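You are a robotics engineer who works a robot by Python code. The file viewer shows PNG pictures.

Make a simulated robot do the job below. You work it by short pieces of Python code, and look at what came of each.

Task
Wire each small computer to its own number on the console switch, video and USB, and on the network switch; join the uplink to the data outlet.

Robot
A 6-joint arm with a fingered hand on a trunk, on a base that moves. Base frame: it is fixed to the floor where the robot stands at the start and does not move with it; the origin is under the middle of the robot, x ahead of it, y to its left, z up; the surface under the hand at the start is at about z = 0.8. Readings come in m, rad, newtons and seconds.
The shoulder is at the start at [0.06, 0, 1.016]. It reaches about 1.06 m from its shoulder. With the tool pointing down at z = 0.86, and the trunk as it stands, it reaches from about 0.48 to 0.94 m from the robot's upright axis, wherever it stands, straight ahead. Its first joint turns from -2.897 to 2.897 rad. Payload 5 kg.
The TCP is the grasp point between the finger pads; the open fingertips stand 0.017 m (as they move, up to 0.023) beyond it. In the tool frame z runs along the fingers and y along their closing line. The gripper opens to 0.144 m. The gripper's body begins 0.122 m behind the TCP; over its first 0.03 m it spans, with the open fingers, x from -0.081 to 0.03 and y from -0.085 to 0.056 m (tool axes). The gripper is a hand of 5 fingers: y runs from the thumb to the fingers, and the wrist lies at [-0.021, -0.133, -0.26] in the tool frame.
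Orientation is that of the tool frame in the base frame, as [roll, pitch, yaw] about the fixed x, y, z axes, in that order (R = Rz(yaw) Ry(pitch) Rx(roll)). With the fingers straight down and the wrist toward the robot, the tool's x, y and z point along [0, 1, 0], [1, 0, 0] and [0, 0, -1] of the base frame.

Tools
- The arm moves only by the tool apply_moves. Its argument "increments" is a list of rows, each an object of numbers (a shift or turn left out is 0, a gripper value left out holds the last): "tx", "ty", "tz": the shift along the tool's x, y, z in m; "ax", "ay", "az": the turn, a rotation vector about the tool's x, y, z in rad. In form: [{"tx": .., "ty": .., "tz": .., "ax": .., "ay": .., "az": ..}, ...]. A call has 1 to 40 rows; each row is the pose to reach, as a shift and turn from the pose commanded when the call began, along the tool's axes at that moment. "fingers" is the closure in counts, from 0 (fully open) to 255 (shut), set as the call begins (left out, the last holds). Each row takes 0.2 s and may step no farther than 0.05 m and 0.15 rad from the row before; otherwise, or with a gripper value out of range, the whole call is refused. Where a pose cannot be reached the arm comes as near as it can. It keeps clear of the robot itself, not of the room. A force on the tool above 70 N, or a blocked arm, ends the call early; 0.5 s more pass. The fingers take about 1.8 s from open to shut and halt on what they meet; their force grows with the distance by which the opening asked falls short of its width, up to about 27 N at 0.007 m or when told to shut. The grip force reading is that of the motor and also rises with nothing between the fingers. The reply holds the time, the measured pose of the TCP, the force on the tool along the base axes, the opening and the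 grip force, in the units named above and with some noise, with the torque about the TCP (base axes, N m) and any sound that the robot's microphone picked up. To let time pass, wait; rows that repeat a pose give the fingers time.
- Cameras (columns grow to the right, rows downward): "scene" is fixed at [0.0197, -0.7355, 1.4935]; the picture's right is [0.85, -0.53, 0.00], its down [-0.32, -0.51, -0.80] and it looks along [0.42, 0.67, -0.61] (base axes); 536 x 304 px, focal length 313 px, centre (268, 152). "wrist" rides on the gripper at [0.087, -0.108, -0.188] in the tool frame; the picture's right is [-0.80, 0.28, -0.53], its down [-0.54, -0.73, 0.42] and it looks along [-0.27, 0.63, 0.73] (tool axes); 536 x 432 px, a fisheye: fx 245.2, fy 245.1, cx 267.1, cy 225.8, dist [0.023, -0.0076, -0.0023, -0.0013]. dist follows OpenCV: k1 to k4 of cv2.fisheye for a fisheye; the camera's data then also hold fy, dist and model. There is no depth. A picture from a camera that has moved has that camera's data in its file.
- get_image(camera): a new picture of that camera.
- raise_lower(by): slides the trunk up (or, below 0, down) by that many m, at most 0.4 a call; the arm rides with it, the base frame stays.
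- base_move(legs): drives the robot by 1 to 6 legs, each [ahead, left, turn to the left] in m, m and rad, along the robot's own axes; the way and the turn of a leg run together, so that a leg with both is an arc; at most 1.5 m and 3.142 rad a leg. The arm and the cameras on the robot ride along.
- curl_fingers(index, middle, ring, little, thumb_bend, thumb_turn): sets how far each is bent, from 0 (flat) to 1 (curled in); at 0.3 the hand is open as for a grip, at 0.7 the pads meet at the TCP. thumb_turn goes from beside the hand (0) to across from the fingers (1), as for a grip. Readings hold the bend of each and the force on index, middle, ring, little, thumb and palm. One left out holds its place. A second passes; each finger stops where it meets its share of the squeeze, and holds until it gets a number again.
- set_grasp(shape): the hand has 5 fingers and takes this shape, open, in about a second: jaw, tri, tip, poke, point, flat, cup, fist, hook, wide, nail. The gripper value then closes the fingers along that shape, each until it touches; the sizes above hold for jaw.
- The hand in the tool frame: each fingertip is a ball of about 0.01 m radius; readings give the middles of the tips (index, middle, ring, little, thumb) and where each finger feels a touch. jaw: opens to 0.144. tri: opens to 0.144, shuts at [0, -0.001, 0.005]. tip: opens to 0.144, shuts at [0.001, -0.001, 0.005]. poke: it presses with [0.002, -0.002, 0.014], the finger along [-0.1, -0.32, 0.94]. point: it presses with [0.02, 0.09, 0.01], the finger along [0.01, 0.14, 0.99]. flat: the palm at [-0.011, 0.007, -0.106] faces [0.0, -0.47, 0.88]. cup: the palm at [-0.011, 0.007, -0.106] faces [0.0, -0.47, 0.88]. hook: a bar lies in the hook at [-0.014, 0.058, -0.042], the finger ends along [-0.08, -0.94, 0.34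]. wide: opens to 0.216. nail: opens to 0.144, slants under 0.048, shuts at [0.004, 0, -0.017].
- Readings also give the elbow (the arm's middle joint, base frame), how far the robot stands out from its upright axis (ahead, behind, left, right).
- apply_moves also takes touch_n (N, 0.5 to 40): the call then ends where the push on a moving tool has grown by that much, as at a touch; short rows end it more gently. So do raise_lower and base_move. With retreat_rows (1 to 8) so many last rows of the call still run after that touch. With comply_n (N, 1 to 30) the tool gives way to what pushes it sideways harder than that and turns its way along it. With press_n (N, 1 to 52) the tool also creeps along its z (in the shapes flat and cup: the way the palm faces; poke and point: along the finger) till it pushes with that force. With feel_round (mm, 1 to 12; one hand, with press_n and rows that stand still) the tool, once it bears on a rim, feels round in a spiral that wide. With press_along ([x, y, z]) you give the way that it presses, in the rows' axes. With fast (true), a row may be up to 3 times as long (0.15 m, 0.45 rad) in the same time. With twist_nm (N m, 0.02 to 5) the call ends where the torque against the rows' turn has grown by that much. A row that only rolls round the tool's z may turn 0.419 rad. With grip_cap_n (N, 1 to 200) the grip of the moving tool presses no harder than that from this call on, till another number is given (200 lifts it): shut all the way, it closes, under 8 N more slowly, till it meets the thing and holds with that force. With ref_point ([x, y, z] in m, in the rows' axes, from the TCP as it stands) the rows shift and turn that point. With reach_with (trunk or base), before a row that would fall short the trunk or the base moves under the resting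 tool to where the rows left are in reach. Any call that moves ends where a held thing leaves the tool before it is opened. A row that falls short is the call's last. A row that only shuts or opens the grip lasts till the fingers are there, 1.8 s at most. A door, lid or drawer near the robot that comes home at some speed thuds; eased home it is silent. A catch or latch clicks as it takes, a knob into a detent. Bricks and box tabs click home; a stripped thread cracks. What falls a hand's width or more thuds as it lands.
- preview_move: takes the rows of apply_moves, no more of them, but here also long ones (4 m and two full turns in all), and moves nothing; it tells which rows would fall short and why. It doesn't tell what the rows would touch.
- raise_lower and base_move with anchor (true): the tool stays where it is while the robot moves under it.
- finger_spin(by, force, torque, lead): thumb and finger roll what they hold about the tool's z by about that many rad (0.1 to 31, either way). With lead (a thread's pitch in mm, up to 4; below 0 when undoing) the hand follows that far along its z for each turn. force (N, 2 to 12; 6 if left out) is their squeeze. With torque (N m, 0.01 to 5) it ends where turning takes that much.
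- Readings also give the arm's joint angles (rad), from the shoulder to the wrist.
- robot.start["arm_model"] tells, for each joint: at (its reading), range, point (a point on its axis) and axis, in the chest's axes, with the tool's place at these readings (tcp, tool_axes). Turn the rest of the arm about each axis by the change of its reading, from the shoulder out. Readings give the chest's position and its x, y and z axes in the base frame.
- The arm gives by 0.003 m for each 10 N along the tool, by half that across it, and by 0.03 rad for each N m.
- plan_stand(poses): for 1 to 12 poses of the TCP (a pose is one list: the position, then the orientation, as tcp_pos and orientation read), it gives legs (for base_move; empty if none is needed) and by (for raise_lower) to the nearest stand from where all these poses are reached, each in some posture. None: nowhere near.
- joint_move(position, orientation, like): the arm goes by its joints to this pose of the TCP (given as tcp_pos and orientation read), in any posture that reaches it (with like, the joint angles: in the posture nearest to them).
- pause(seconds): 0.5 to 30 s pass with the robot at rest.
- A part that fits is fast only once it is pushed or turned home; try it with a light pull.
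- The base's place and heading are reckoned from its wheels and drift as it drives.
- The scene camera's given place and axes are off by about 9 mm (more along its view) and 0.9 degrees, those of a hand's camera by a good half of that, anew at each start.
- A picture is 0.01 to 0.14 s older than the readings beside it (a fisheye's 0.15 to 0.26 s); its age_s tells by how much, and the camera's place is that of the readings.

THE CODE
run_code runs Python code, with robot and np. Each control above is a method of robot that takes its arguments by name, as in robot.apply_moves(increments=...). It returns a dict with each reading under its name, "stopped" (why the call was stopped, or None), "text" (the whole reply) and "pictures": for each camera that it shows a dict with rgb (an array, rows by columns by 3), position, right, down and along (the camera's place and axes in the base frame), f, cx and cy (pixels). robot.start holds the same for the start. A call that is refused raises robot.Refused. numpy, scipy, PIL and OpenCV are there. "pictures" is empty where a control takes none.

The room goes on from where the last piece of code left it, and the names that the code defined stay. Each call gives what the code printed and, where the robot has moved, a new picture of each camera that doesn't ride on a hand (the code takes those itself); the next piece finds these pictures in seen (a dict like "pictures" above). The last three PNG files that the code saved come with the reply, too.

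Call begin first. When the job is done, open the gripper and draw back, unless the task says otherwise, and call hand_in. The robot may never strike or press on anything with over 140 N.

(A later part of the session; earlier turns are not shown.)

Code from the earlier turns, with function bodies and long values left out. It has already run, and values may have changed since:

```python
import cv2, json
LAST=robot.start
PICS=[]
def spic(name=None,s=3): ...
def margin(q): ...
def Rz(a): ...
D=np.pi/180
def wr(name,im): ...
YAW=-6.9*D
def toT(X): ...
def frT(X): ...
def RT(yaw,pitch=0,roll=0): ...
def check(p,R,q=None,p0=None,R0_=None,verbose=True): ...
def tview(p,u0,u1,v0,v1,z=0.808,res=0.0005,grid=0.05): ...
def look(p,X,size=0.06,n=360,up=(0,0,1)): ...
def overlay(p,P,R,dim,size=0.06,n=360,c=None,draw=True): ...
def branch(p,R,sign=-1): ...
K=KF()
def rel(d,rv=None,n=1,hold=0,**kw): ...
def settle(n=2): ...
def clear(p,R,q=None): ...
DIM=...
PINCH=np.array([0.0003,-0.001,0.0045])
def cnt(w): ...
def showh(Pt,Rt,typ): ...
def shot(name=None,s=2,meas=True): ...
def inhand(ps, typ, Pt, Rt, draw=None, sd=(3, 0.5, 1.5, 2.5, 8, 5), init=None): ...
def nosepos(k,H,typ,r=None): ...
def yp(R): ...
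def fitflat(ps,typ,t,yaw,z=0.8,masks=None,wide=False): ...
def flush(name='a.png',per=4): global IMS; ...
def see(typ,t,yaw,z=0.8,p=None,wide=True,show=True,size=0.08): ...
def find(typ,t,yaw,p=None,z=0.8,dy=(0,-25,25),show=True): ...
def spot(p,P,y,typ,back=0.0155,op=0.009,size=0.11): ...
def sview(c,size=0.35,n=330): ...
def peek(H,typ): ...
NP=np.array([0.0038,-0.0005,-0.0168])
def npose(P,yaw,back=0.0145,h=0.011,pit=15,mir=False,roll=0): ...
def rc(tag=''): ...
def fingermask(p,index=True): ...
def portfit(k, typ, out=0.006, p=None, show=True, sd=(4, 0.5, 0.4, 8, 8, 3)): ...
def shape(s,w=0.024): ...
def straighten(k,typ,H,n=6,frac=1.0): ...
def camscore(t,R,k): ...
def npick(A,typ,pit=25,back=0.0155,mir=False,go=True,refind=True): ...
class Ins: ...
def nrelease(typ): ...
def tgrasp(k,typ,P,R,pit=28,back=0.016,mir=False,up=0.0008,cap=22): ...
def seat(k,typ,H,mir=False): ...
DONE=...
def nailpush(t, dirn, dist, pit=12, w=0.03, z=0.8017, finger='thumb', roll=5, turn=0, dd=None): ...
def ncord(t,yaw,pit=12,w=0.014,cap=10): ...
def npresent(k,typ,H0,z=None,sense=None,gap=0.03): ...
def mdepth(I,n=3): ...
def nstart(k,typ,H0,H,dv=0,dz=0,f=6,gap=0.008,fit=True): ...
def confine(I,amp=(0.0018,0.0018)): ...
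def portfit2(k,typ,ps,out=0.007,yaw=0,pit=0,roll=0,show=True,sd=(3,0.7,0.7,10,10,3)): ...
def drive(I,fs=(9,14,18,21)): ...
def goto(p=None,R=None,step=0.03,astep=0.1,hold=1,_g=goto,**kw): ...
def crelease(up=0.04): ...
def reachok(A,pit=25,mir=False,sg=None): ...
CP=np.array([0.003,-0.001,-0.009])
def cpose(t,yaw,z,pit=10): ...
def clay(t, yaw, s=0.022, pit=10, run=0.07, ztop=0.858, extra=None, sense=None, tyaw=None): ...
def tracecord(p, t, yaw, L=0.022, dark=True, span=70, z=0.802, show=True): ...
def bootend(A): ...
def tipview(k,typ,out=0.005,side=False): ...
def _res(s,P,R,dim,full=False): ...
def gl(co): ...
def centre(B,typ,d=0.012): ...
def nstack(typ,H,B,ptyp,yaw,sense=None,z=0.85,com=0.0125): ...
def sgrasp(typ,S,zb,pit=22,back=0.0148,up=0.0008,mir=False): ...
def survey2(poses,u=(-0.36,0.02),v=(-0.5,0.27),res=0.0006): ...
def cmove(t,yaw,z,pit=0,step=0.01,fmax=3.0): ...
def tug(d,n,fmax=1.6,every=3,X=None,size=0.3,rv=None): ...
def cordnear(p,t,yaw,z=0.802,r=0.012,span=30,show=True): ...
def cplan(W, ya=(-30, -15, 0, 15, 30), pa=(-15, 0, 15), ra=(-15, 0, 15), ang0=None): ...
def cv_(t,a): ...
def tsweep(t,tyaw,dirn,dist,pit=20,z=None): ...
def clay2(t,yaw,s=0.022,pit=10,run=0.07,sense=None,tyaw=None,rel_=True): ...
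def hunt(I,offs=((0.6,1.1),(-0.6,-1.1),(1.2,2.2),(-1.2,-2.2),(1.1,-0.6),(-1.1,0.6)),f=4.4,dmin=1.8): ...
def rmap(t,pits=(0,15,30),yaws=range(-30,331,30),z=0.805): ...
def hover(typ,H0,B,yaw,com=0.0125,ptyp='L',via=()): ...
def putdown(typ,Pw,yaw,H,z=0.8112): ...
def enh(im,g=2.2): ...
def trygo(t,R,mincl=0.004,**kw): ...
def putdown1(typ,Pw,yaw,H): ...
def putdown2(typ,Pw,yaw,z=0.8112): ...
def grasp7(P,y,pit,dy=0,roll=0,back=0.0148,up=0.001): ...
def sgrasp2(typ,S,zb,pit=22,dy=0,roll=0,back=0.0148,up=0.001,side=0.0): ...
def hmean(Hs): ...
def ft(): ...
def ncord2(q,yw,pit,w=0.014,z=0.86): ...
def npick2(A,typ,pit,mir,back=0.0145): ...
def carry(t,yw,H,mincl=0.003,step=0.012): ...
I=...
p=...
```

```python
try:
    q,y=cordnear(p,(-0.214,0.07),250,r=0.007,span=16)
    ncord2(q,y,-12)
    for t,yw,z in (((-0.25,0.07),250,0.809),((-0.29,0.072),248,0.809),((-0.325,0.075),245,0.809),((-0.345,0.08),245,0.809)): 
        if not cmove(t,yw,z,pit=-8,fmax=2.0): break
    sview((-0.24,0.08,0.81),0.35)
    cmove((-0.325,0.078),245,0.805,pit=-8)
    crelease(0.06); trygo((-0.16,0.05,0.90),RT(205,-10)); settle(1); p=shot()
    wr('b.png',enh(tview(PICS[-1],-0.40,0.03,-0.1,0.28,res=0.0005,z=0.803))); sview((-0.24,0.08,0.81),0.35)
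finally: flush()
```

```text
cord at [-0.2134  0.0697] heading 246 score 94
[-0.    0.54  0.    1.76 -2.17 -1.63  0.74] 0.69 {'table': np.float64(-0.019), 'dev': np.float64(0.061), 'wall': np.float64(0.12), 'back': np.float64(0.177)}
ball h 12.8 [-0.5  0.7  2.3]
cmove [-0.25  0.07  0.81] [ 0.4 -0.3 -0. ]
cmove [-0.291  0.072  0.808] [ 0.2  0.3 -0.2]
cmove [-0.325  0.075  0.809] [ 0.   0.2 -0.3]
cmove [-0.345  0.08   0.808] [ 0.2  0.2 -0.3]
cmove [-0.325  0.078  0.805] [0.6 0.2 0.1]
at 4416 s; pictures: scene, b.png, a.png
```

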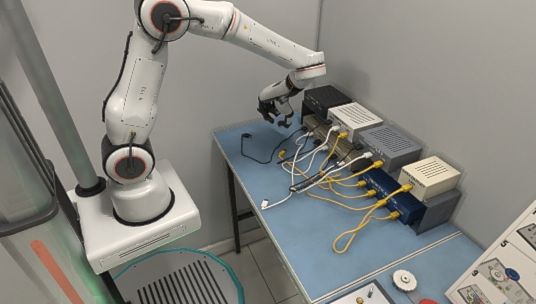

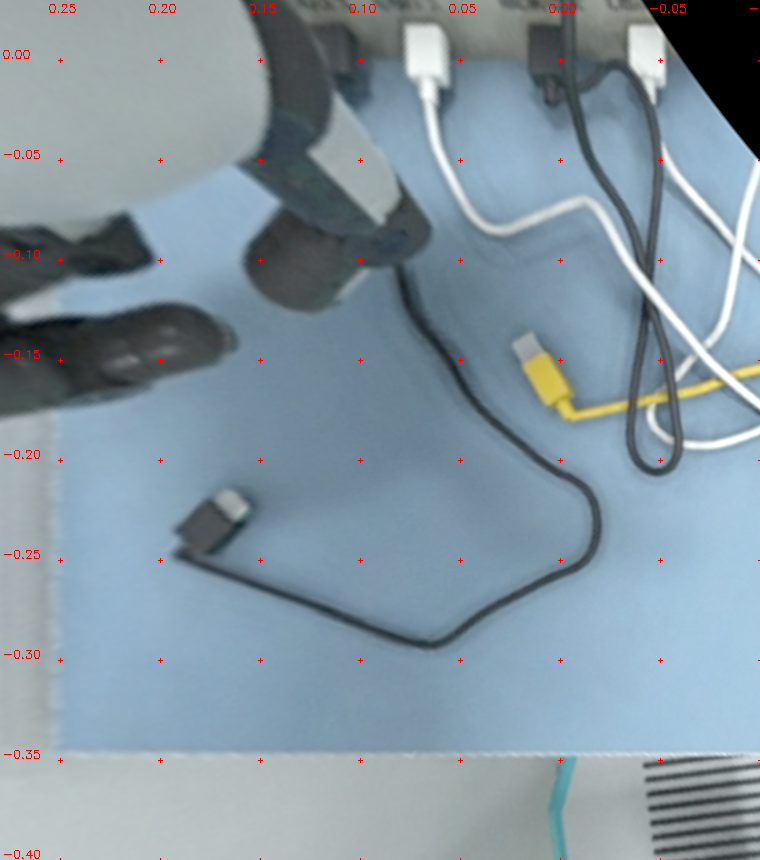

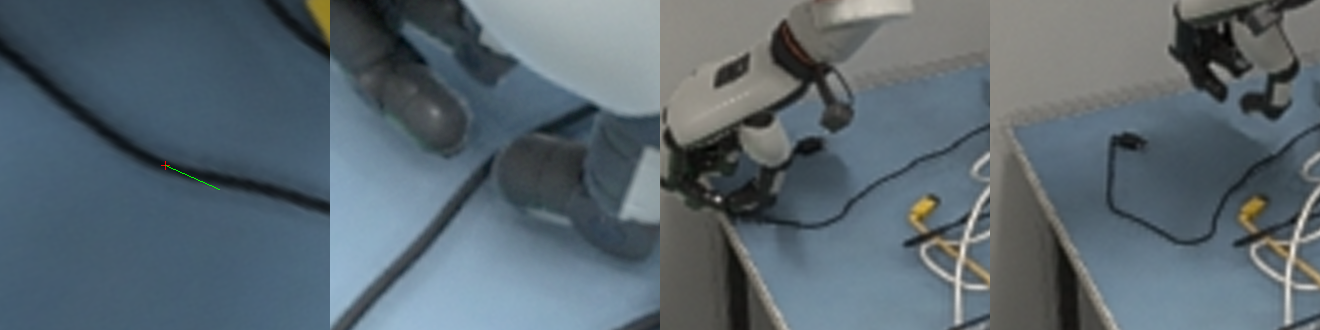

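```python
import inspect
IMS=[]
p=shot()
wr('t.png',enh(tview(p,-0.36,0.03,-0.25,0.27,res=0.0006)))
s=spic(); wr('s.png',cv2.resize(s['rgb'],None,fx=2,fy=2,interpolation=cv2.INTER_CUBIC))
wr('w.png',cv2.resize(p['rgb'],None,fx=2,fy=2,interpolation=cv2.INTER_CUBIC))
print(toT(K.p),yp(K.R),np.round(LAST['joint angles'],2))
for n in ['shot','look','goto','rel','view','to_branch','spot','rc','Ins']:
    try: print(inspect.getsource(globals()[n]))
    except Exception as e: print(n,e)
```

```text
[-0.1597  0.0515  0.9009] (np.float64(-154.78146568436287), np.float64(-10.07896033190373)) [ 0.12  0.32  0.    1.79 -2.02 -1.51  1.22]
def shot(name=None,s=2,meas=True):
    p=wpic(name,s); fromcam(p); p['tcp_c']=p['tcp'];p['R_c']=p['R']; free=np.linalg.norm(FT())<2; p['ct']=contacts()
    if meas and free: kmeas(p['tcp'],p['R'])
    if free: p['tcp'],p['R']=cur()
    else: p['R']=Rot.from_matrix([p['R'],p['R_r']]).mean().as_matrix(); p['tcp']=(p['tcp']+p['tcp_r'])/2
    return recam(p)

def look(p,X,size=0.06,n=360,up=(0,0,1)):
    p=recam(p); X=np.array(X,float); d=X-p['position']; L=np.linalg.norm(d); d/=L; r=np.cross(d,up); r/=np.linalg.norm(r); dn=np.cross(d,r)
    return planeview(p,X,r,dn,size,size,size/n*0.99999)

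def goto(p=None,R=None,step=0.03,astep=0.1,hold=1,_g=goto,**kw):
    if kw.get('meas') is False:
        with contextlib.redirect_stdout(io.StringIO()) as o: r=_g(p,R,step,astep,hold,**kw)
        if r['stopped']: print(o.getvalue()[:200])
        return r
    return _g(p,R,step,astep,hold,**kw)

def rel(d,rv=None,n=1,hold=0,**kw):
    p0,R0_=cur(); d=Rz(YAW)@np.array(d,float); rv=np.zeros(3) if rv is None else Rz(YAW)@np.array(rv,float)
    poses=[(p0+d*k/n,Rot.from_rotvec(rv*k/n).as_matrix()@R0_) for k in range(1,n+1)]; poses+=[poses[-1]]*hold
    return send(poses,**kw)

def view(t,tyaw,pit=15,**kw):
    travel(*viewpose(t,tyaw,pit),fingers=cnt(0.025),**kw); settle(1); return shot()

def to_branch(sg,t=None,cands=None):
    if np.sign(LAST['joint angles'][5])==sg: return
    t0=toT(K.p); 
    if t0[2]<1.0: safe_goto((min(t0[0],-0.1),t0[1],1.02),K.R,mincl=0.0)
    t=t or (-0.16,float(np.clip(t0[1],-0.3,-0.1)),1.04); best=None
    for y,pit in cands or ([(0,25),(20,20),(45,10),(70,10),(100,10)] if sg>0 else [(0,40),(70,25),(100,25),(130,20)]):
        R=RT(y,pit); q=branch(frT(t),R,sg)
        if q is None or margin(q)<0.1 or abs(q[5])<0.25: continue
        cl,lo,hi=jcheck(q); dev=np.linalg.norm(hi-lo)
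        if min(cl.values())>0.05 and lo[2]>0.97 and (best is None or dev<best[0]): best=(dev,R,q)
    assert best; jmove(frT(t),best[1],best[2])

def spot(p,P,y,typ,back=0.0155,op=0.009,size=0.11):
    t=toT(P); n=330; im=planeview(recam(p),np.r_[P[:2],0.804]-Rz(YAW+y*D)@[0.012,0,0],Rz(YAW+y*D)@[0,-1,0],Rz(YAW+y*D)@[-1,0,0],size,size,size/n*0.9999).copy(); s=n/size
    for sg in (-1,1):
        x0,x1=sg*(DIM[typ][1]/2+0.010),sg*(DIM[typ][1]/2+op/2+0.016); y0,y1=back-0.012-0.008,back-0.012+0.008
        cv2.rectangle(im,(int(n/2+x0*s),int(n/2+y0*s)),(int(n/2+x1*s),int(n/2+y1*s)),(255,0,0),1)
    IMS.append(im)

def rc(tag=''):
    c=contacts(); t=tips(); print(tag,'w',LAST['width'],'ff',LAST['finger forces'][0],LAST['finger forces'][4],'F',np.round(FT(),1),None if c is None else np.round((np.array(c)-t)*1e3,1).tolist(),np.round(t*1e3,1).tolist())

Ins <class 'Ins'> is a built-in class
at 4416 s; pictures: scene, t.png, s.png, w.png
```

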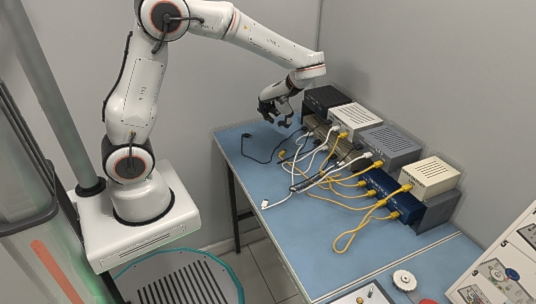

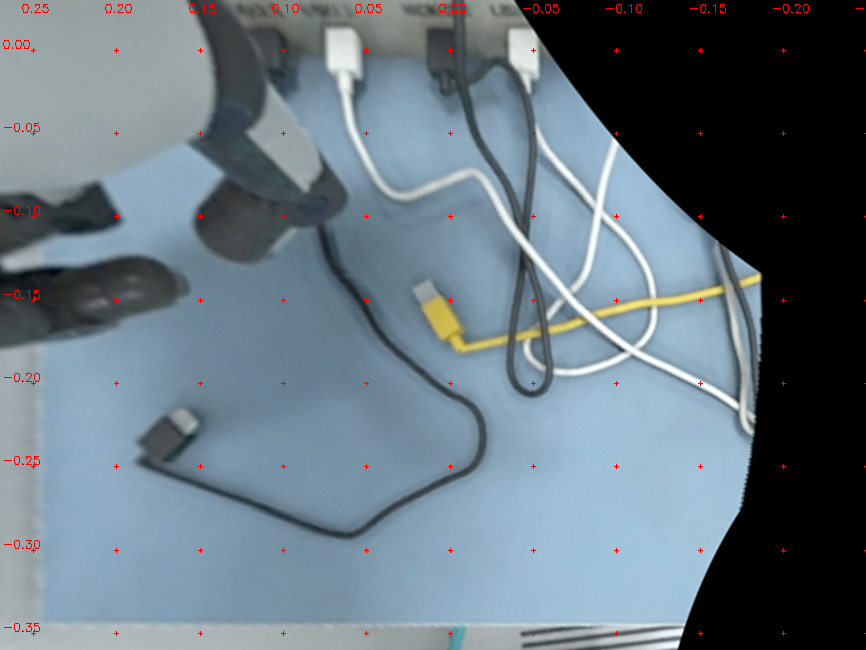

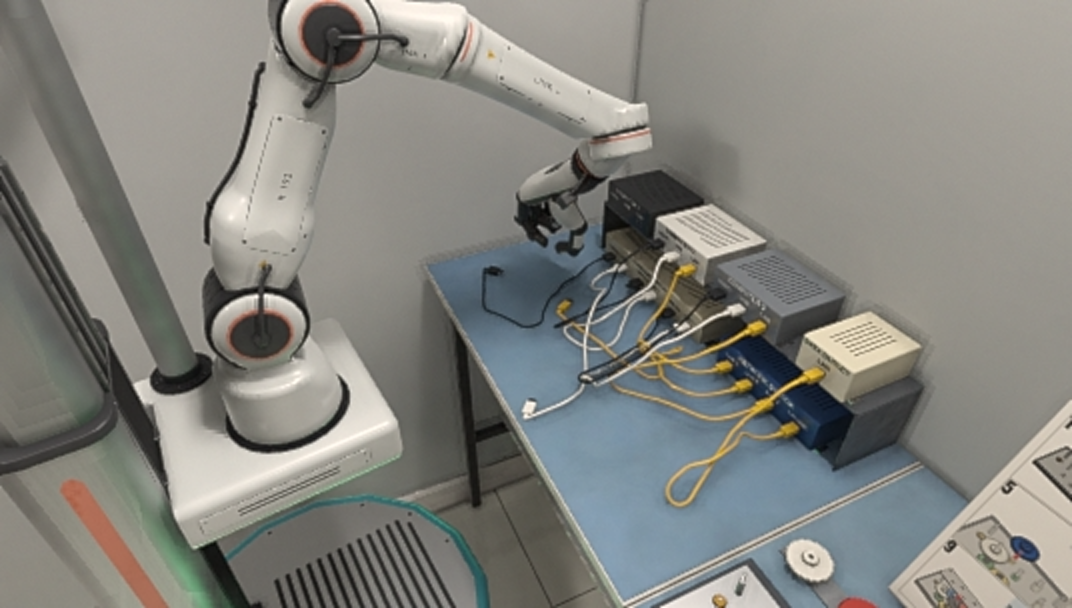

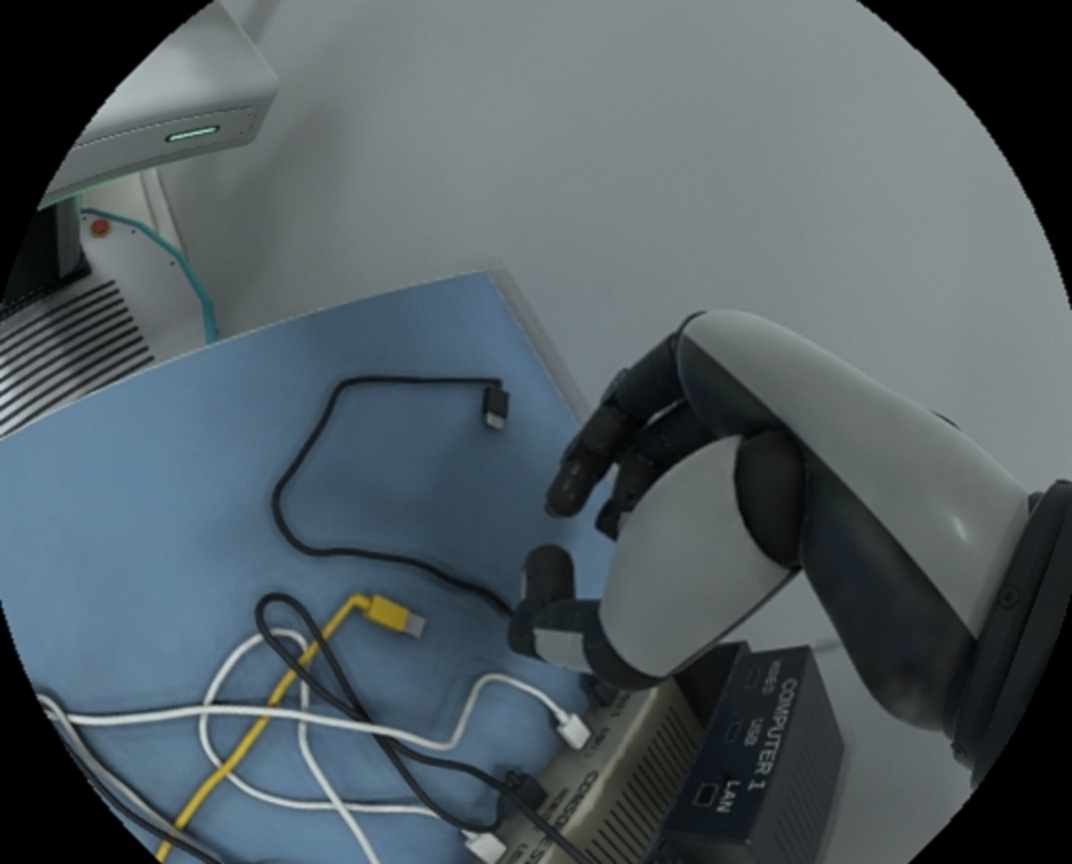

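```python
IMS=[]
A=find('V',(-0.226,0.170),-48,p); spot(p,*A,'V',back=0.0135)
for mir in (True,False):
  for pit in (0,10,20,30):
    g,Rp=npose(*A,back=0.0135,pit=pit,mir=mir)
    for sg in (-1,1):
        qq=branch(g,Rp,sg)
        if qq is not None: print(mir,pit,sg,np.round(qq,2),round(margin(qq),2),clear(g,Rp,qq))
flush()
```

```text
find V [-0.2302  0.1718  0.8047] yaw -19.8 [0.2]
True 0 -1 [-0.19  0.22  0.    2.25 -1.82 -0.63  1.4 ] 0.32 {'table': np.float64(-0.02), 'dev': np.float64(0.155), 'wall': np.float64(0.025), 'back': np.float64(0.286)}
True 0 1 [-0.19  0.22  0.    2.25  1.    0.63 -2.06] 0.32 {'table': np.float64(-0.02), 'dev': np.float64(0.155), 'wall': np.float64(0.025), 'back': np.float64(0.286)}
True 10 -1 [-0.26  0.15  0.    2.35 -1.65 -0.43  1.09] 0.22 {'table': np.float64(-0.019), 'dev': np.float64(0.167), 'wall': np.float64(0.021), 'back': np.float64(0.297)}
True 10 1 [-0.26  0.15  0.    2.35  1.27  0.43 -2.27] 0.22 {'table': np.float64(-0.019), 'dev': np.float64(0.167), 'wall': np.float64(0.021), 'back': np.float64(0.297)}
True 20 -1 [-0.34  0.1   0.    2.44 -1.11 -0.27  0.44] 0.13 {'table': np.float64(-0.017), 'dev': np.float64(0.181), 'wall': np.float64(0.016), 'back': np.float64(0.31)}
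True 20 1 [-0.34  0.1   0.    2.44  1.89  0.27 -2.83] 0.13 {'table': np.float64(-0.017), 'dev': np.float64(0.181), 'wall': np.float64(0.016), 'back': np.float64(0.31)}
True 30 -1 [-0.43  0.08  0.    2.52 -0.14 -0.31 -0.53] 0.05 {'table': np.float64(-0.015), 'dev': np.float64(0.196), 'wall': np.float64(0.011), 'back': np.float64(0.325)}
True 30 1 [-0.43  0.08  0.    2.52  2.84  0.31  2.46] 0.02 {'table': np.float64(-0.015), 'dev': np.float64(0.196), 'wall': np.float64(0.011), 'back': np.float64(0.325)}
False 0 -1 [-0.62  0.61  0.    1.64 -2.87 -1.78  0.19] -0.01 {'table': np.float64(-0.02), 'dev': np.float64(0.127), 'wall': np.float64(-0.105), 'back': np.float64(0.231)}
False 0 1 [-0.62  0.61  0.    1.64 -0.84  1.78  2.22] 0.79 {'table': np.float64(-0.02), 'dev': np.float64(0.127), 'wall': np.float64(-0.118), 'back': np.float64(0.231)}
False 10 -1 [-0.68  0.58  0.    1.72 -3.01 -1.7   0.33] -0.15 {'table': np.float64(-0.02), 'dev': np.float64(0.158), 'wall': np.float64(-0.12), 'back': np.float64(0.26)}
False 10 1 [-0.68  0.58  0.    1.72 -0.9   1.7   2.44] 0.56 {'table': np.float64(-0.02), 'dev': np.float64(0.158), 'wall': np.float64(-0.129), 'back': np.float64(0.26)}
False 20 -1 [-0.75  0.57  0.    1.77 -3.14 -1.65  0.51] -0.27 {'table': np.float64(-0.02), 'dev': np.float64(0.191), 'wall': np.float64(-0.133), 'back': np.float64(0.291)}
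False 20 1 [-0.75  0.57  0.    1.77 -0.99  1.65  2.66] 0.34 {'table': np.float64(-0.02), 'dev': np.float64(0.191), 'wall': np.float64(-0.138), 'back': np.float64(0.291)}
False 30 -1 [-0.82  0.59  0.    1.82  3.03 -1.64  0.7 ] -0.17 {'table': np.float64(-0.019), 'dev': np.float64(0.223), 'wall': np.float64(-0.145), 'back': np.float64(0.322)}
False 30 1 [-0.82  0.59  0.    1.82 -1.09  1.64  2.87] 0.14 {'table': np.float64(-0.019), 'dev': np.float64(0.223), 'wall': np.float64(-0.146), 'back': np.float64(0.322)}
at 4416 s; pictures: a.png
```

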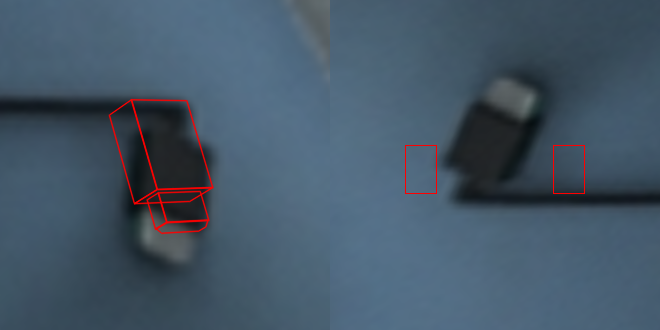

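```python
IMS=[]
try:
    A0=(frT((-0.226,0.170,0.8047)),-48)
    g,Rp=npose(*A0,back=0.0135,pit=0,mir=True); qq=branch(g,Rp,-1); print(np.round(qq,2),margin(qq),clear(g,Rp,qq))
    assert trygo(toT(g+[0,0,0.04]),Rp,fingers=cnt(0.0287),grip_cap_n=5); settle(1)
    p=shot(); IMS.append(enh(look(p,frT((-0.235,0.18,0.805)),0.08,330)))
    A=see('V',(-0.226,0.170),-48,p=p,wide=False); spot(p,*A,'V',back=0.0135); IMS[-1]=enh(IMS[-1])
    sview((-0.235,0.18,0.805),0.15)
finally: flush()
```

```text
[-0.31  0.14  0.    2.36 -1.6  -0.21  1.46] 0.2030801676550742 {'table': np.float64(-0.02), 'dev': np.float64(0.15), 'wall': np.float64(0.031), 'back': np.float64(0.283)}
see V [-0.2345  0.1701  0.8047] yaw -61.3 [0.1]
at 4422 s; pictures: scene, a.png
```

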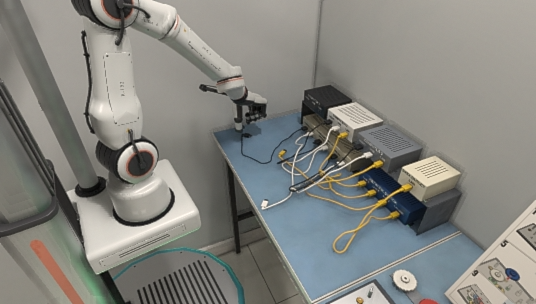

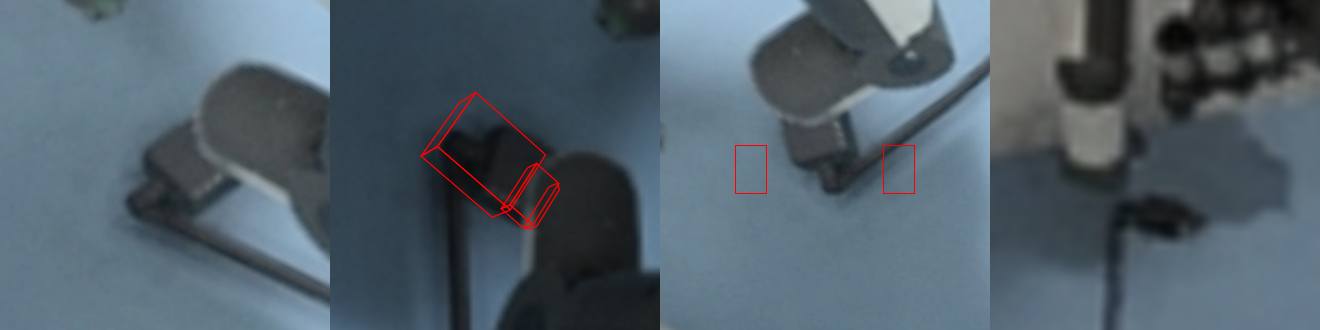

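```python
IMS=[]
try:
    rel((0.02,-0.03,0.0),n=3); settle(1); p=shot(); IMS.append(enh(look(p,frT((-0.232,0.177,0.805)),0.08,330)))
    IMS.append(enh(tview(p,-0.27,-0.2,0.14,0.21,z=0.8093,res=0.07/330*0.9999,grid=0.02)))
    rel((-0.02,0.0,0.0),n=3); settle(1); p2=shot(); IMS.append(enh(look(p2,frT((-0.232,0.177,0.805)),0.08,330)))
    IMS.append(enh(tview(p2,-0.27,-0.2,0.14,0.21,z=0.8093,res=0.07/330*0.9999,grid=0.02)))
finally: flush()
```

```text
at 4427 s; pictures: scene, a.png
```

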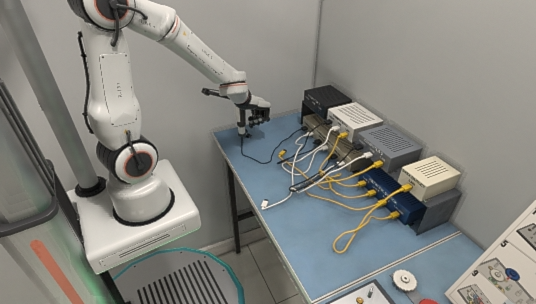

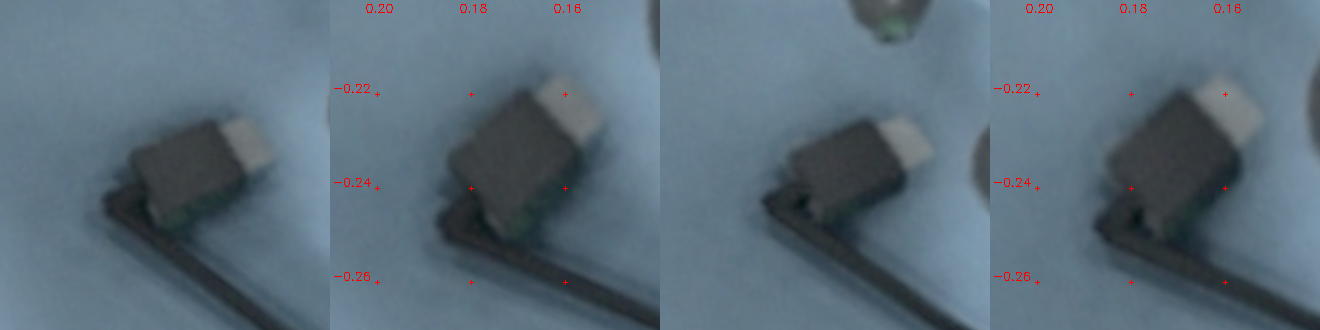

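```python
IMS=[]
try:
    P,R,dm,y,c_=fitflat([p,p2],'V',(-0.2255,0.1625),-47,0.8,[fingermask(p),fingermask(p2)],False); print(toT(P),y,c_)
    IMS.append(enh(overlay(p2,P,R,dm,size=0.08,n=330))); A=(P,y)
    assert abs(y+47)<6 and np.linalg.norm(toT(P)[:2]-[-0.2255,0.1625])<0.003
    g,Rp=npose(*A,back=0.0135,pit=5,mir=True); qq=branch(g,Rp,-1); print(np.round(qq,2),margin(qq),clear(g,Rp,qq))
    check(g+[0,0,0.03],Rp)
finally: flush()
```

```text
[-0.2245  0.1629  0.8047] -44.870873061190885 [0.04 0.05]
[-0.33  0.12  0.    2.38 -1.54 -0.15  1.29] 0.18726439960620977 {'table': np.float64(-0.019), 'dev': np.float64(0.151), 'wall': np.float64(0.031), 'back': np.float64(0.284)}
q [-0.32  0.05  0.    2.36 -2.1  -0.18  1.87] margin 0.19 jump 0.04 err 0.0000 {'table': 0.011, 'dev': 0.15, 'wall': 0.031, 'back': 0.283}
at 4427 s; pictures: a.png
```

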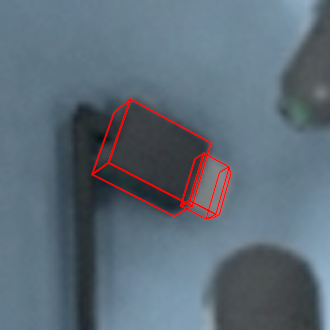

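```python
IMS=[]
try:
    H0=npick(A,'V',pit=2,back=0.0135,mir=True,refind=False)
    rel((0,0,0.02),n=3,hold=1); rc('lifted'); IMS.append(enh(look(shot(),K.p+K.R@NP,0.09,330)))
finally: flush()
```

```text
ball h 11.7
down w 0.0303 ff 1.8 0.0 F [0.3 0.3 2.5] None [[2.6, 24.6, -16.4], [2.8, -27.6, -17.9]]
shut w 0.0144 ff 17.9 17.5 F [-0.3  0.3  1. ] [[-2.1, -7.4, 3.2], [-2.3, 9.0, 4.7]] [[3.8, 15.6, -16.3], [3.5, -20.1, -18.3]]
  nose [-16.5  -1.1 -10. ] roll 179.9 yaw -0.2 pitch 178.1 contacts in plug [[-9.9, 9.8, 2.6], [-9.8, -9.4, 2.1]]
lifted w 0.0139 ff 17.1 16.9 F [ 0.2 -0.5 -0.8] [[-2.0, -6.6, 3.6], [-2.0, 8.9, 6.0]] [[3.8, 15.6, -16.3], [3.5, -20.1, -18.3]]
at 4444 s; pictures: scene, a.png
```

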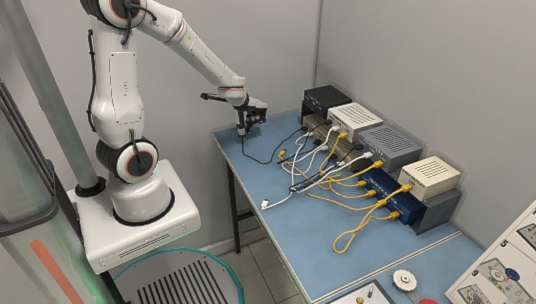

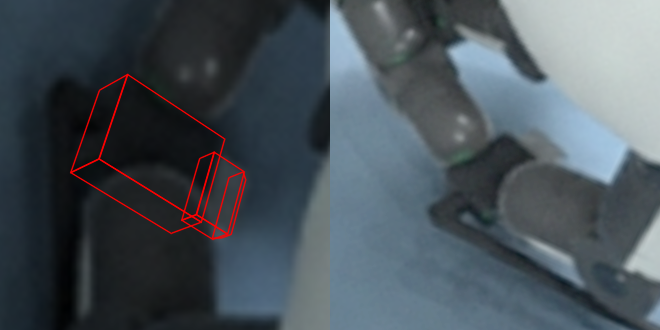

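```python
IMS=[]
try:
    carry((-0.225,0.15,0.87),-35,H0); rc(); sview((-0.22,0.08,0.82),0.4)
    carry((-0.225,0.08,0.90),0,H0); rc(); sview((-0.22,0.08,0.82),0.4)
    carry((-0.235,0.0,0.87),15,H0); rc(); settle(1); sview((-0.22,0.08,0.82),0.4)
    p=shot(); wr('t.png',enh(tview(p,-0.36,0.03,-0.15,0.22,res=0.0006)))
finally: flush()
```

```text
w 0.0139 ff 17.2 16.9 F [-0.3 -0.5  0.4] [[-2.0, -6.7, 3.3], [-1.2, 8.1, 4.4]] [[3.8, 15.6, -16.3], [2.4, -18.6, -17.6]]
 w 0.0139 ff 17.0 16.9 F [-0.2  0.6  0. ] [[-1.7, -7.0, 3.3], [-1.1, 8.2, 4.3]] [[3.8, 15.6, -16.3], [2.4, -18.6, -17.6]]
 w 0.0139 ff 17.0 17.0 F [-0.1  0.2 -0.6] [[-2.0, -6.5, 3.0], [-2.0, 7.4, 4.6]] [[3.8, 15.6, -16.3], [2.4, -18.6, -17.6]]
at 4452 s; pictures: scene, t.png, a.png
```

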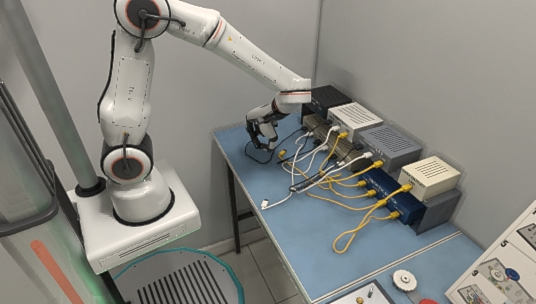

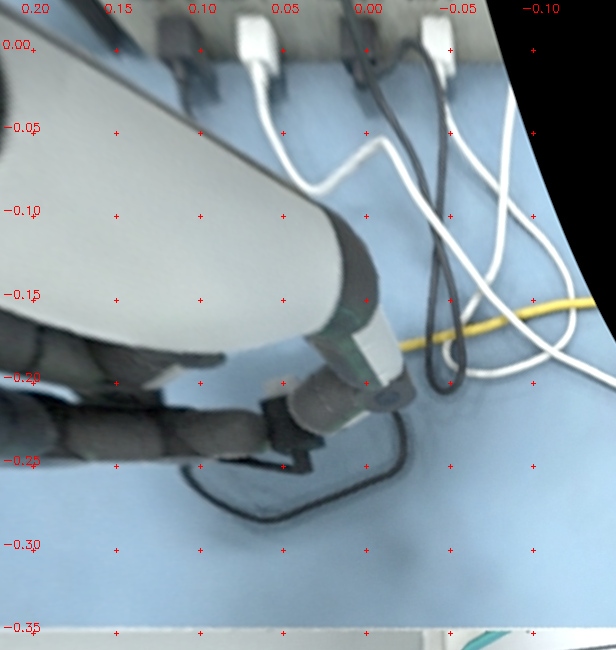

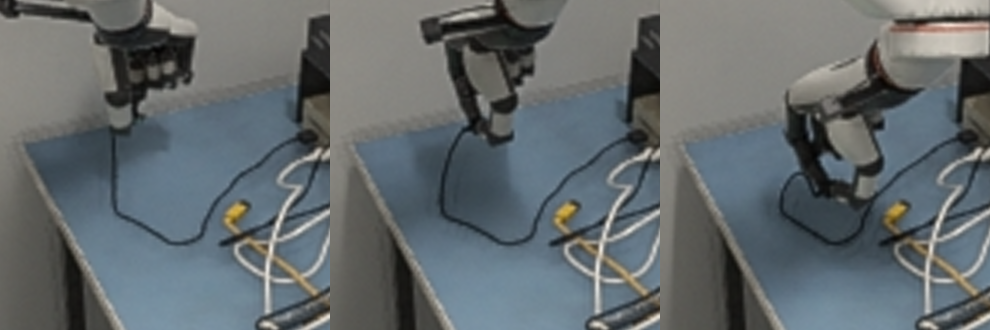

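```python
IMS=[]
try:
    carry((-0.2,0.045,0.85),20,H0); rc(); settle(1)
    p=shot(); B=find('L',(-0.150,0.0085),31,p); wr('t.png',enh(tview(p,-0.33,-0.05,-0.12,0.16,res=0.0005)))
    H=inhand([p],'V',*H0,IMS,sd=(2,0.5,1.2,1.5,5,3)); showh(*H,'V'); IMS[-1]=enh(IMS[-1])
finally: flush()
```

```text
w 0.0139 ff 16.9 17.0 F [-0.6  0.   0.1] [[-1.6, -7.1, 3.2], [-1.0, 7.9, 4.8]] [[3.8, 15.6, -16.3], [2.4, -18.6, -17.6]]
find L [-0.1475  0.0122  0.8056] yaw 32.0 [0.19]
  nose [-16.5  -0.8  -9.5] roll 179.8 yaw -0.5 pitch 176.1 contacts in plug [[-10.5, 9.4, 2.4], [-9.6, -9.6, 2.3]]
at 4455 s; pictures: scene, t.png, a.png
```

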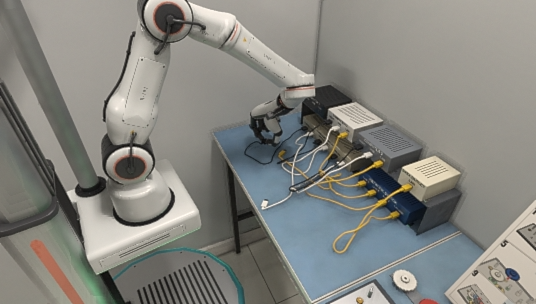

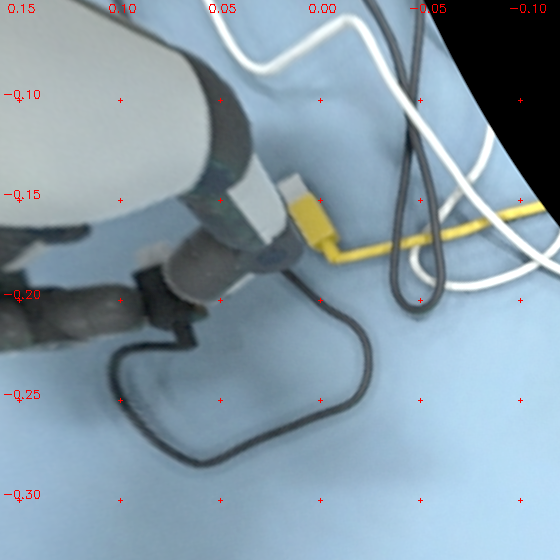

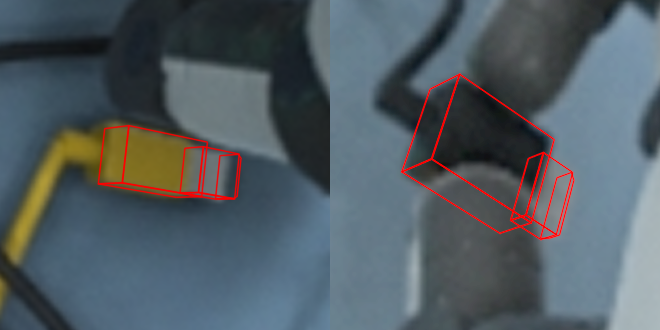

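```python
IMS=[]
try:
    Pw,yaw,H=hover('V',H,B,8,com=0.012,via=[(-0.025,0.03,0.02),(-0.012,0.015,0.014)])
    IMS=[enh(i) for i in IMS]
    IMS.append(enh(tview(PICS[-1],-0.30,-0.08,-0.09,0.13,res=0.22/330*0.9999))); sview(toT(Pw),0.2)
finally: flush()
```

```text
w 0.0137 ff 16.7 16.8 F [-0.2  0.  -0.1] [[-2.6, -6.8, 3.6], [-1.6, 8.3, 4.7]] [[4.7, 15.8, -16.2], [2.4, -18.9, -18.2]]
  nose [-16.6   0.3  -9.7] roll 179.8 yaw -3.8 pitch 177.2 contacts in plug [[-9.7, 9.9, 2.1], [-9.8, -9.7, 2.9]]
at 4460 s; pictures: scene, a.png
```

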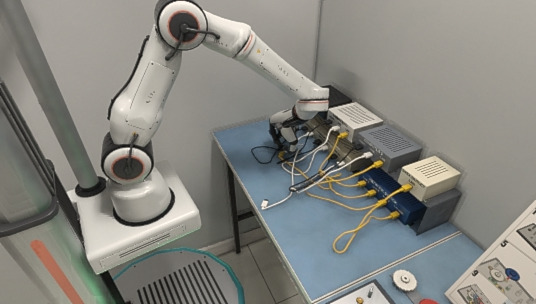

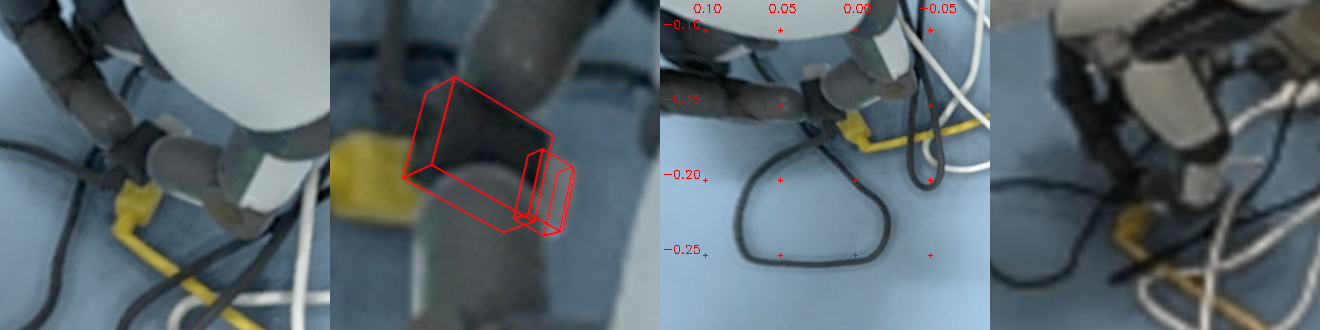

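```python
IMS=[]
try:
    putdown1('V',Pw,yaw,H)
    rel((0,0,0),hold=4,fingers=cnt(DIM['V'][1]+0.010)); p=shot(); IMS.append(enh(look(p,Pw-Rz(YAW+yaw*D)@[0.01,0,0],0.07,330)))
    S=find('V',toT(Pw)[:2],yaw,p,z=0.8112,dy=(0,)); IMS[-1]=enh(IMS[-1]); print(toT(Pw),yaw)
finally: flush()
```

```text
stack z -0.8 [ 0.2 -0.5  1.9]
 w 0.0243 ff 0.1 0.1 F [-0.  -0.   0.1] None [[3.4, 23.3, -16.9], [2.4, -22.6, -18.0]]
find V [-0.1338  0.013   0.8159] yaw 3.6 [0.09]
[-0.1458  0.0075  0.8159] 8
at 4470 s; pictures: scene, a.png
```

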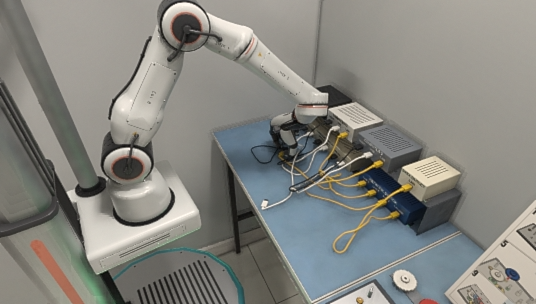

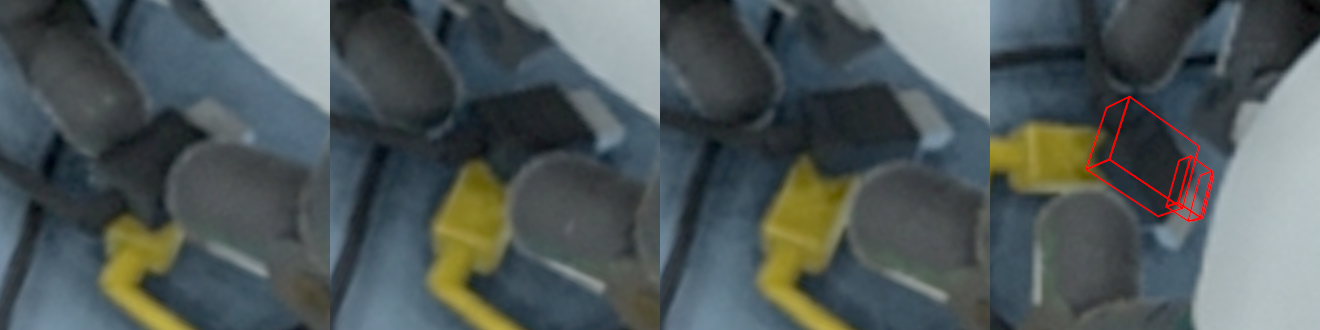

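```python
IMS=[]
try:
    rel((0,0,0.03),n=4); rel((-0.02,0.0,0.0),n=2); settle(1); p=shot(); X=frT((-0.145,0.012,0.81))
    IMS.append(enh(look(p,X,0.08,330))); IMS.append(enh(tview(p,-0.19,-0.11,-0.03,0.05,z=0.812,res=0.08/330*0.9999,grid=0.02)))
    rel((-0.0,0.04,0.0),n=3); settle(1); p2=shot(); IMS.append(enh(look(p2,X,0.08,330)))
    sview((-0.145,0.012,0.81),0.12)
finally: flush()
```

```text
at 4477 s; pictures: scene, a.png
```

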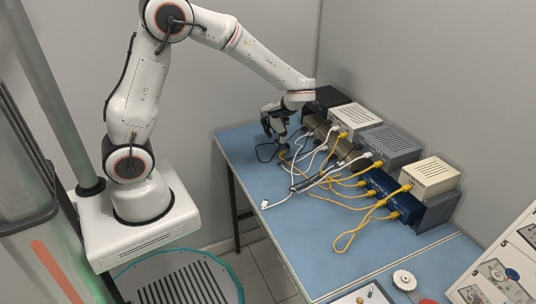

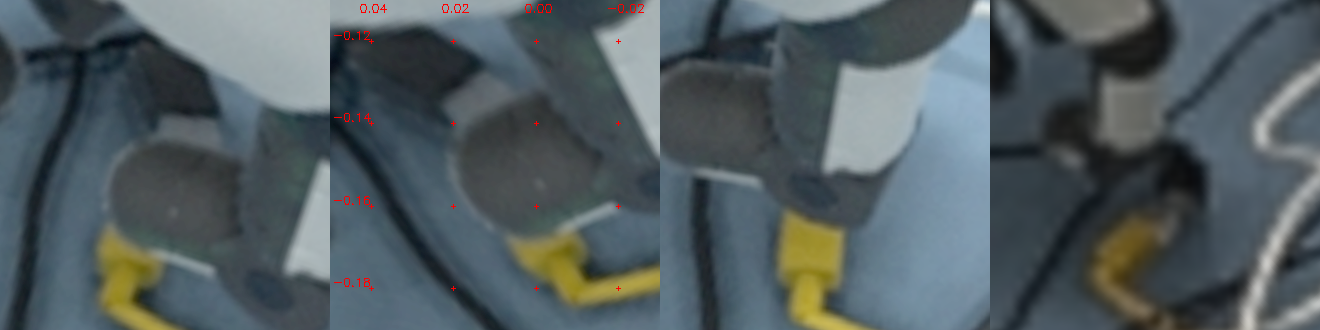

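```python
IMS=[]
try:
    rel((-0.01,-0.06,0.02),n=5); rel((-0.04,0,0.0),n=3); settle(1); p=shot(); X=frT((-0.13,0.02,0.805))
    IMS.append(enh(look(p,X,0.1,330))); sview((-0.135,0.02,0.81),0.15)
    wr('t.png',enh(tview(p,-0.33,-0.03,-0.12,0.16,res=0.0005)))
finally: flush()
```

```text
at 4481 s; pictures: scene, t.png, a.png
```

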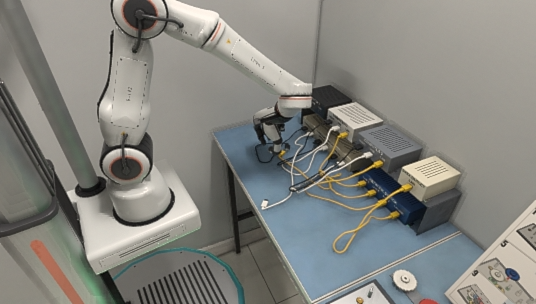

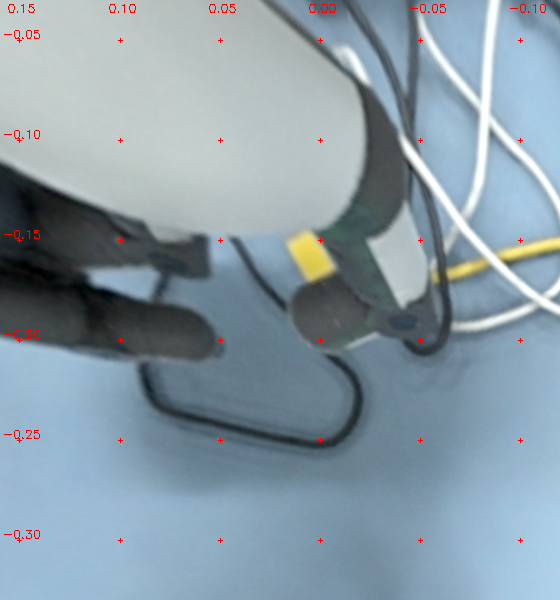

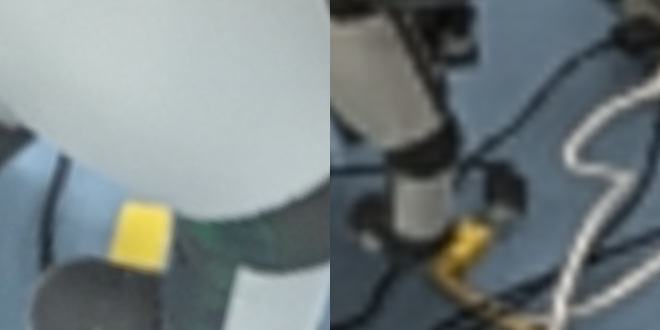

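```python
IMS=[]
try:
    assert trygo((-0.13,0.055,0.885),RT(205,-10)); settle(1); p=shot(); X=frT((-0.13,0.02,0.805))
    IMS.append(enh(look(p,X,0.1,330))); sview((-0.135,0.02,0.81),0.15)
    wr('t.png',enh(tview(p,-0.33,-0.03,-0.12,0.16,res=0.0005)))
finally: flush()
```

```text
at 4484 s; pictures: scene, t.png, a.png
```

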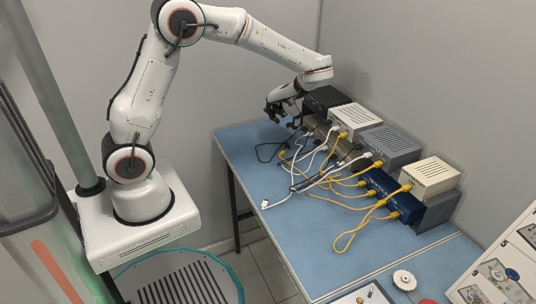

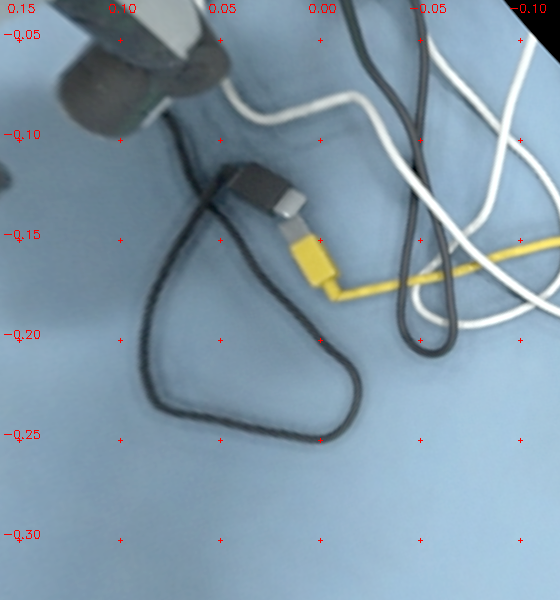

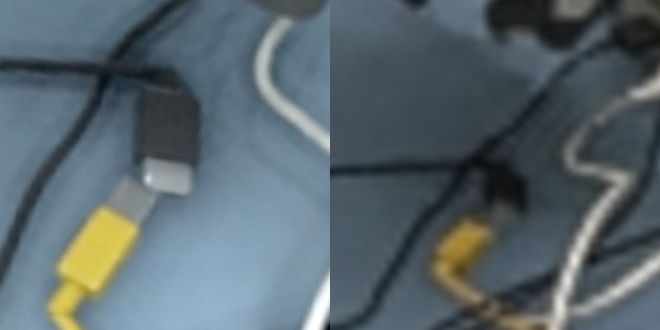

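```python
IMS=[]
A=find('V',(-0.129,0.022),243,p); IMS[-1]=enh(IMS[-1]); B=find('L',(-0.1475,0.012),32,p)
flush()
X=frT((-0.15,0.015,0.815))
for sg in (-1,1):
  print('branch',sg)
  for pit in (-40,-25,-10,0,15):
    row=[]
    for y in (20,40,60,80,100,120,150,180,210,240):
        R=RT(y,pit); g=X-R@PINCH; q=branch(g,R,sg)
        if q is None: row.append('    --    '); continue
        cl=clear(g,R,q); row.append('%d:%.2f/%.1f%s'%(y,margin(q),q[5],'' if min(cl['wall'],cl['dev'])>0.003 else 'X'))
    print(pit,' '.join(row))
```

```text
find V [-0.1287  0.0202  0.8047] yaw 234.1 [0.07]
find L [-0.151   0.0083  0.8056] yaw 30.9 [0.18]
branch -1
-40 20:-0.16/-2.1X 40:-0.08/-1.8X 60:0.22/-1.5X 80:0.55/-1.2 100:0.33/-0.9 120:0.14/-0.7 150:0.02/-0.5 180:0.14/-0.8 210:0.43/-1.3 240:0.79/-1.7
-25 20:-0.21/-1.7 40:0.06/-1.5 60:0.34/-1.2 80:0.43/-0.9 100:0.27/-0.6 120:0.17/-0.3 150:0.17/-0.4 180:0.33/-0.9 210:0.60/-1.3 240:0.85/-1.7
-10 20:-0.01/-1.4 40:0.24/-1.2 60:0.43/-0.9 80:0.31/-0.6 100:0.25/-0.2 120:0.24/-0.1 150:0.35/-0.6 180:0.56/-1.1 210:0.80/-1.5 240:0.73/-1.8
0 20:0.15/-1.2 40:0.40/-0.9 60:0.32/-0.6 80:0.25/-0.3 100:0.06/-0.1 120:0.30/-0.4 150:0.48/-0.8 180:0.71/-1.2 210:0.76/-1.6 240:0.68/-1.9
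15 20:0.36/-1.0 40:0.23/-0.7 60:0.16/-0.3 80:0.17/-0.1 100:0.26/-0.4 120:0.41/-0.7 150:0.68/-1.1 180:0.83/-1.5 210:0.78/-1.9 240:0.69/-2.1
branch 1
-40 20:0.75/2.1X 40:1.04/1.8X 60:0.79/1.5X 80:0.55/1.2 100:0.33/0.9 120:0.14/0.7 150:0.02/0.5 180:0.14/0.8 210:0.41/1.3 240:0.66/1.7
-25 20:0.99/1.7 40:0.80/1.5 60:0.61/1.2 80:0.43/0.9 100:0.27/0.6 120:0.17/0.3 150:0.17/0.4 180:0.02/0.9 210:-0.00/1.3 240:0.35/1.7
-10 20:0.74/1.4 40:0.58/1.2 60:0.43/0.9 80:0.31/0.6 100:0.25/0.2 120:0.24/0.1 150:0.35/0.6 180:0.40/1.1 210:0.03/1.5 240:0.10/1.8
0 20:0.58/1.2 40:0.43/0.9 60:0.32/0.6 80:0.25/0.3 100:0.24/0.1 120:0.30/0.4 150:0.48/0.8 180:0.56/1.2 210:0.17/1.6 240:-0.03/1.9
15 20:0.36/1.0 40:0.23/0.7 60:0.16/0.3 80:0.17/0.1 100:0.26/0.4 120:0.41/0.7 150:0.68/1.1 180:0.70/1.5 210:0.30/1.9 240:-0.13/2.1
at 4484 s; pictures: a.png
```

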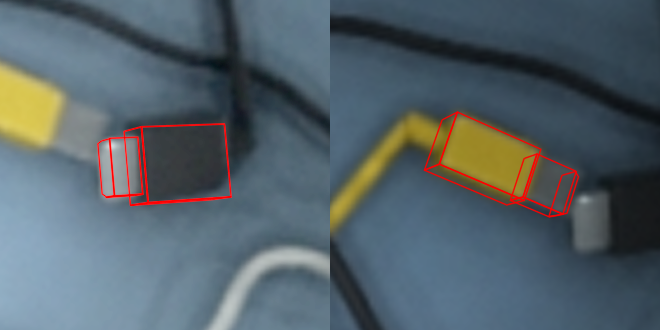

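```python
IMS=[]
try:
    assert trygo((-0.10,0.075,0.86),RT(202,0)); settle(1); p=shot()
    q,hd=cordnear(p,(-0.097,0.073),22); IMS[-1]=enh(IMS[-1])
    IMS.append(enh(tview(p,-0.20,-0.04,-0.02,0.14,z=0.804,res=0.16/330*0.9999,grid=0.02)))
finally: flush()
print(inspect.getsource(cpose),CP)
```

```text
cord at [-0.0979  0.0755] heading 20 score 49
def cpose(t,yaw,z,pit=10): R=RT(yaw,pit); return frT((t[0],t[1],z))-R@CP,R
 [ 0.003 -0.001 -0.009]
at 4487 s; pictures: scene, a.png
```

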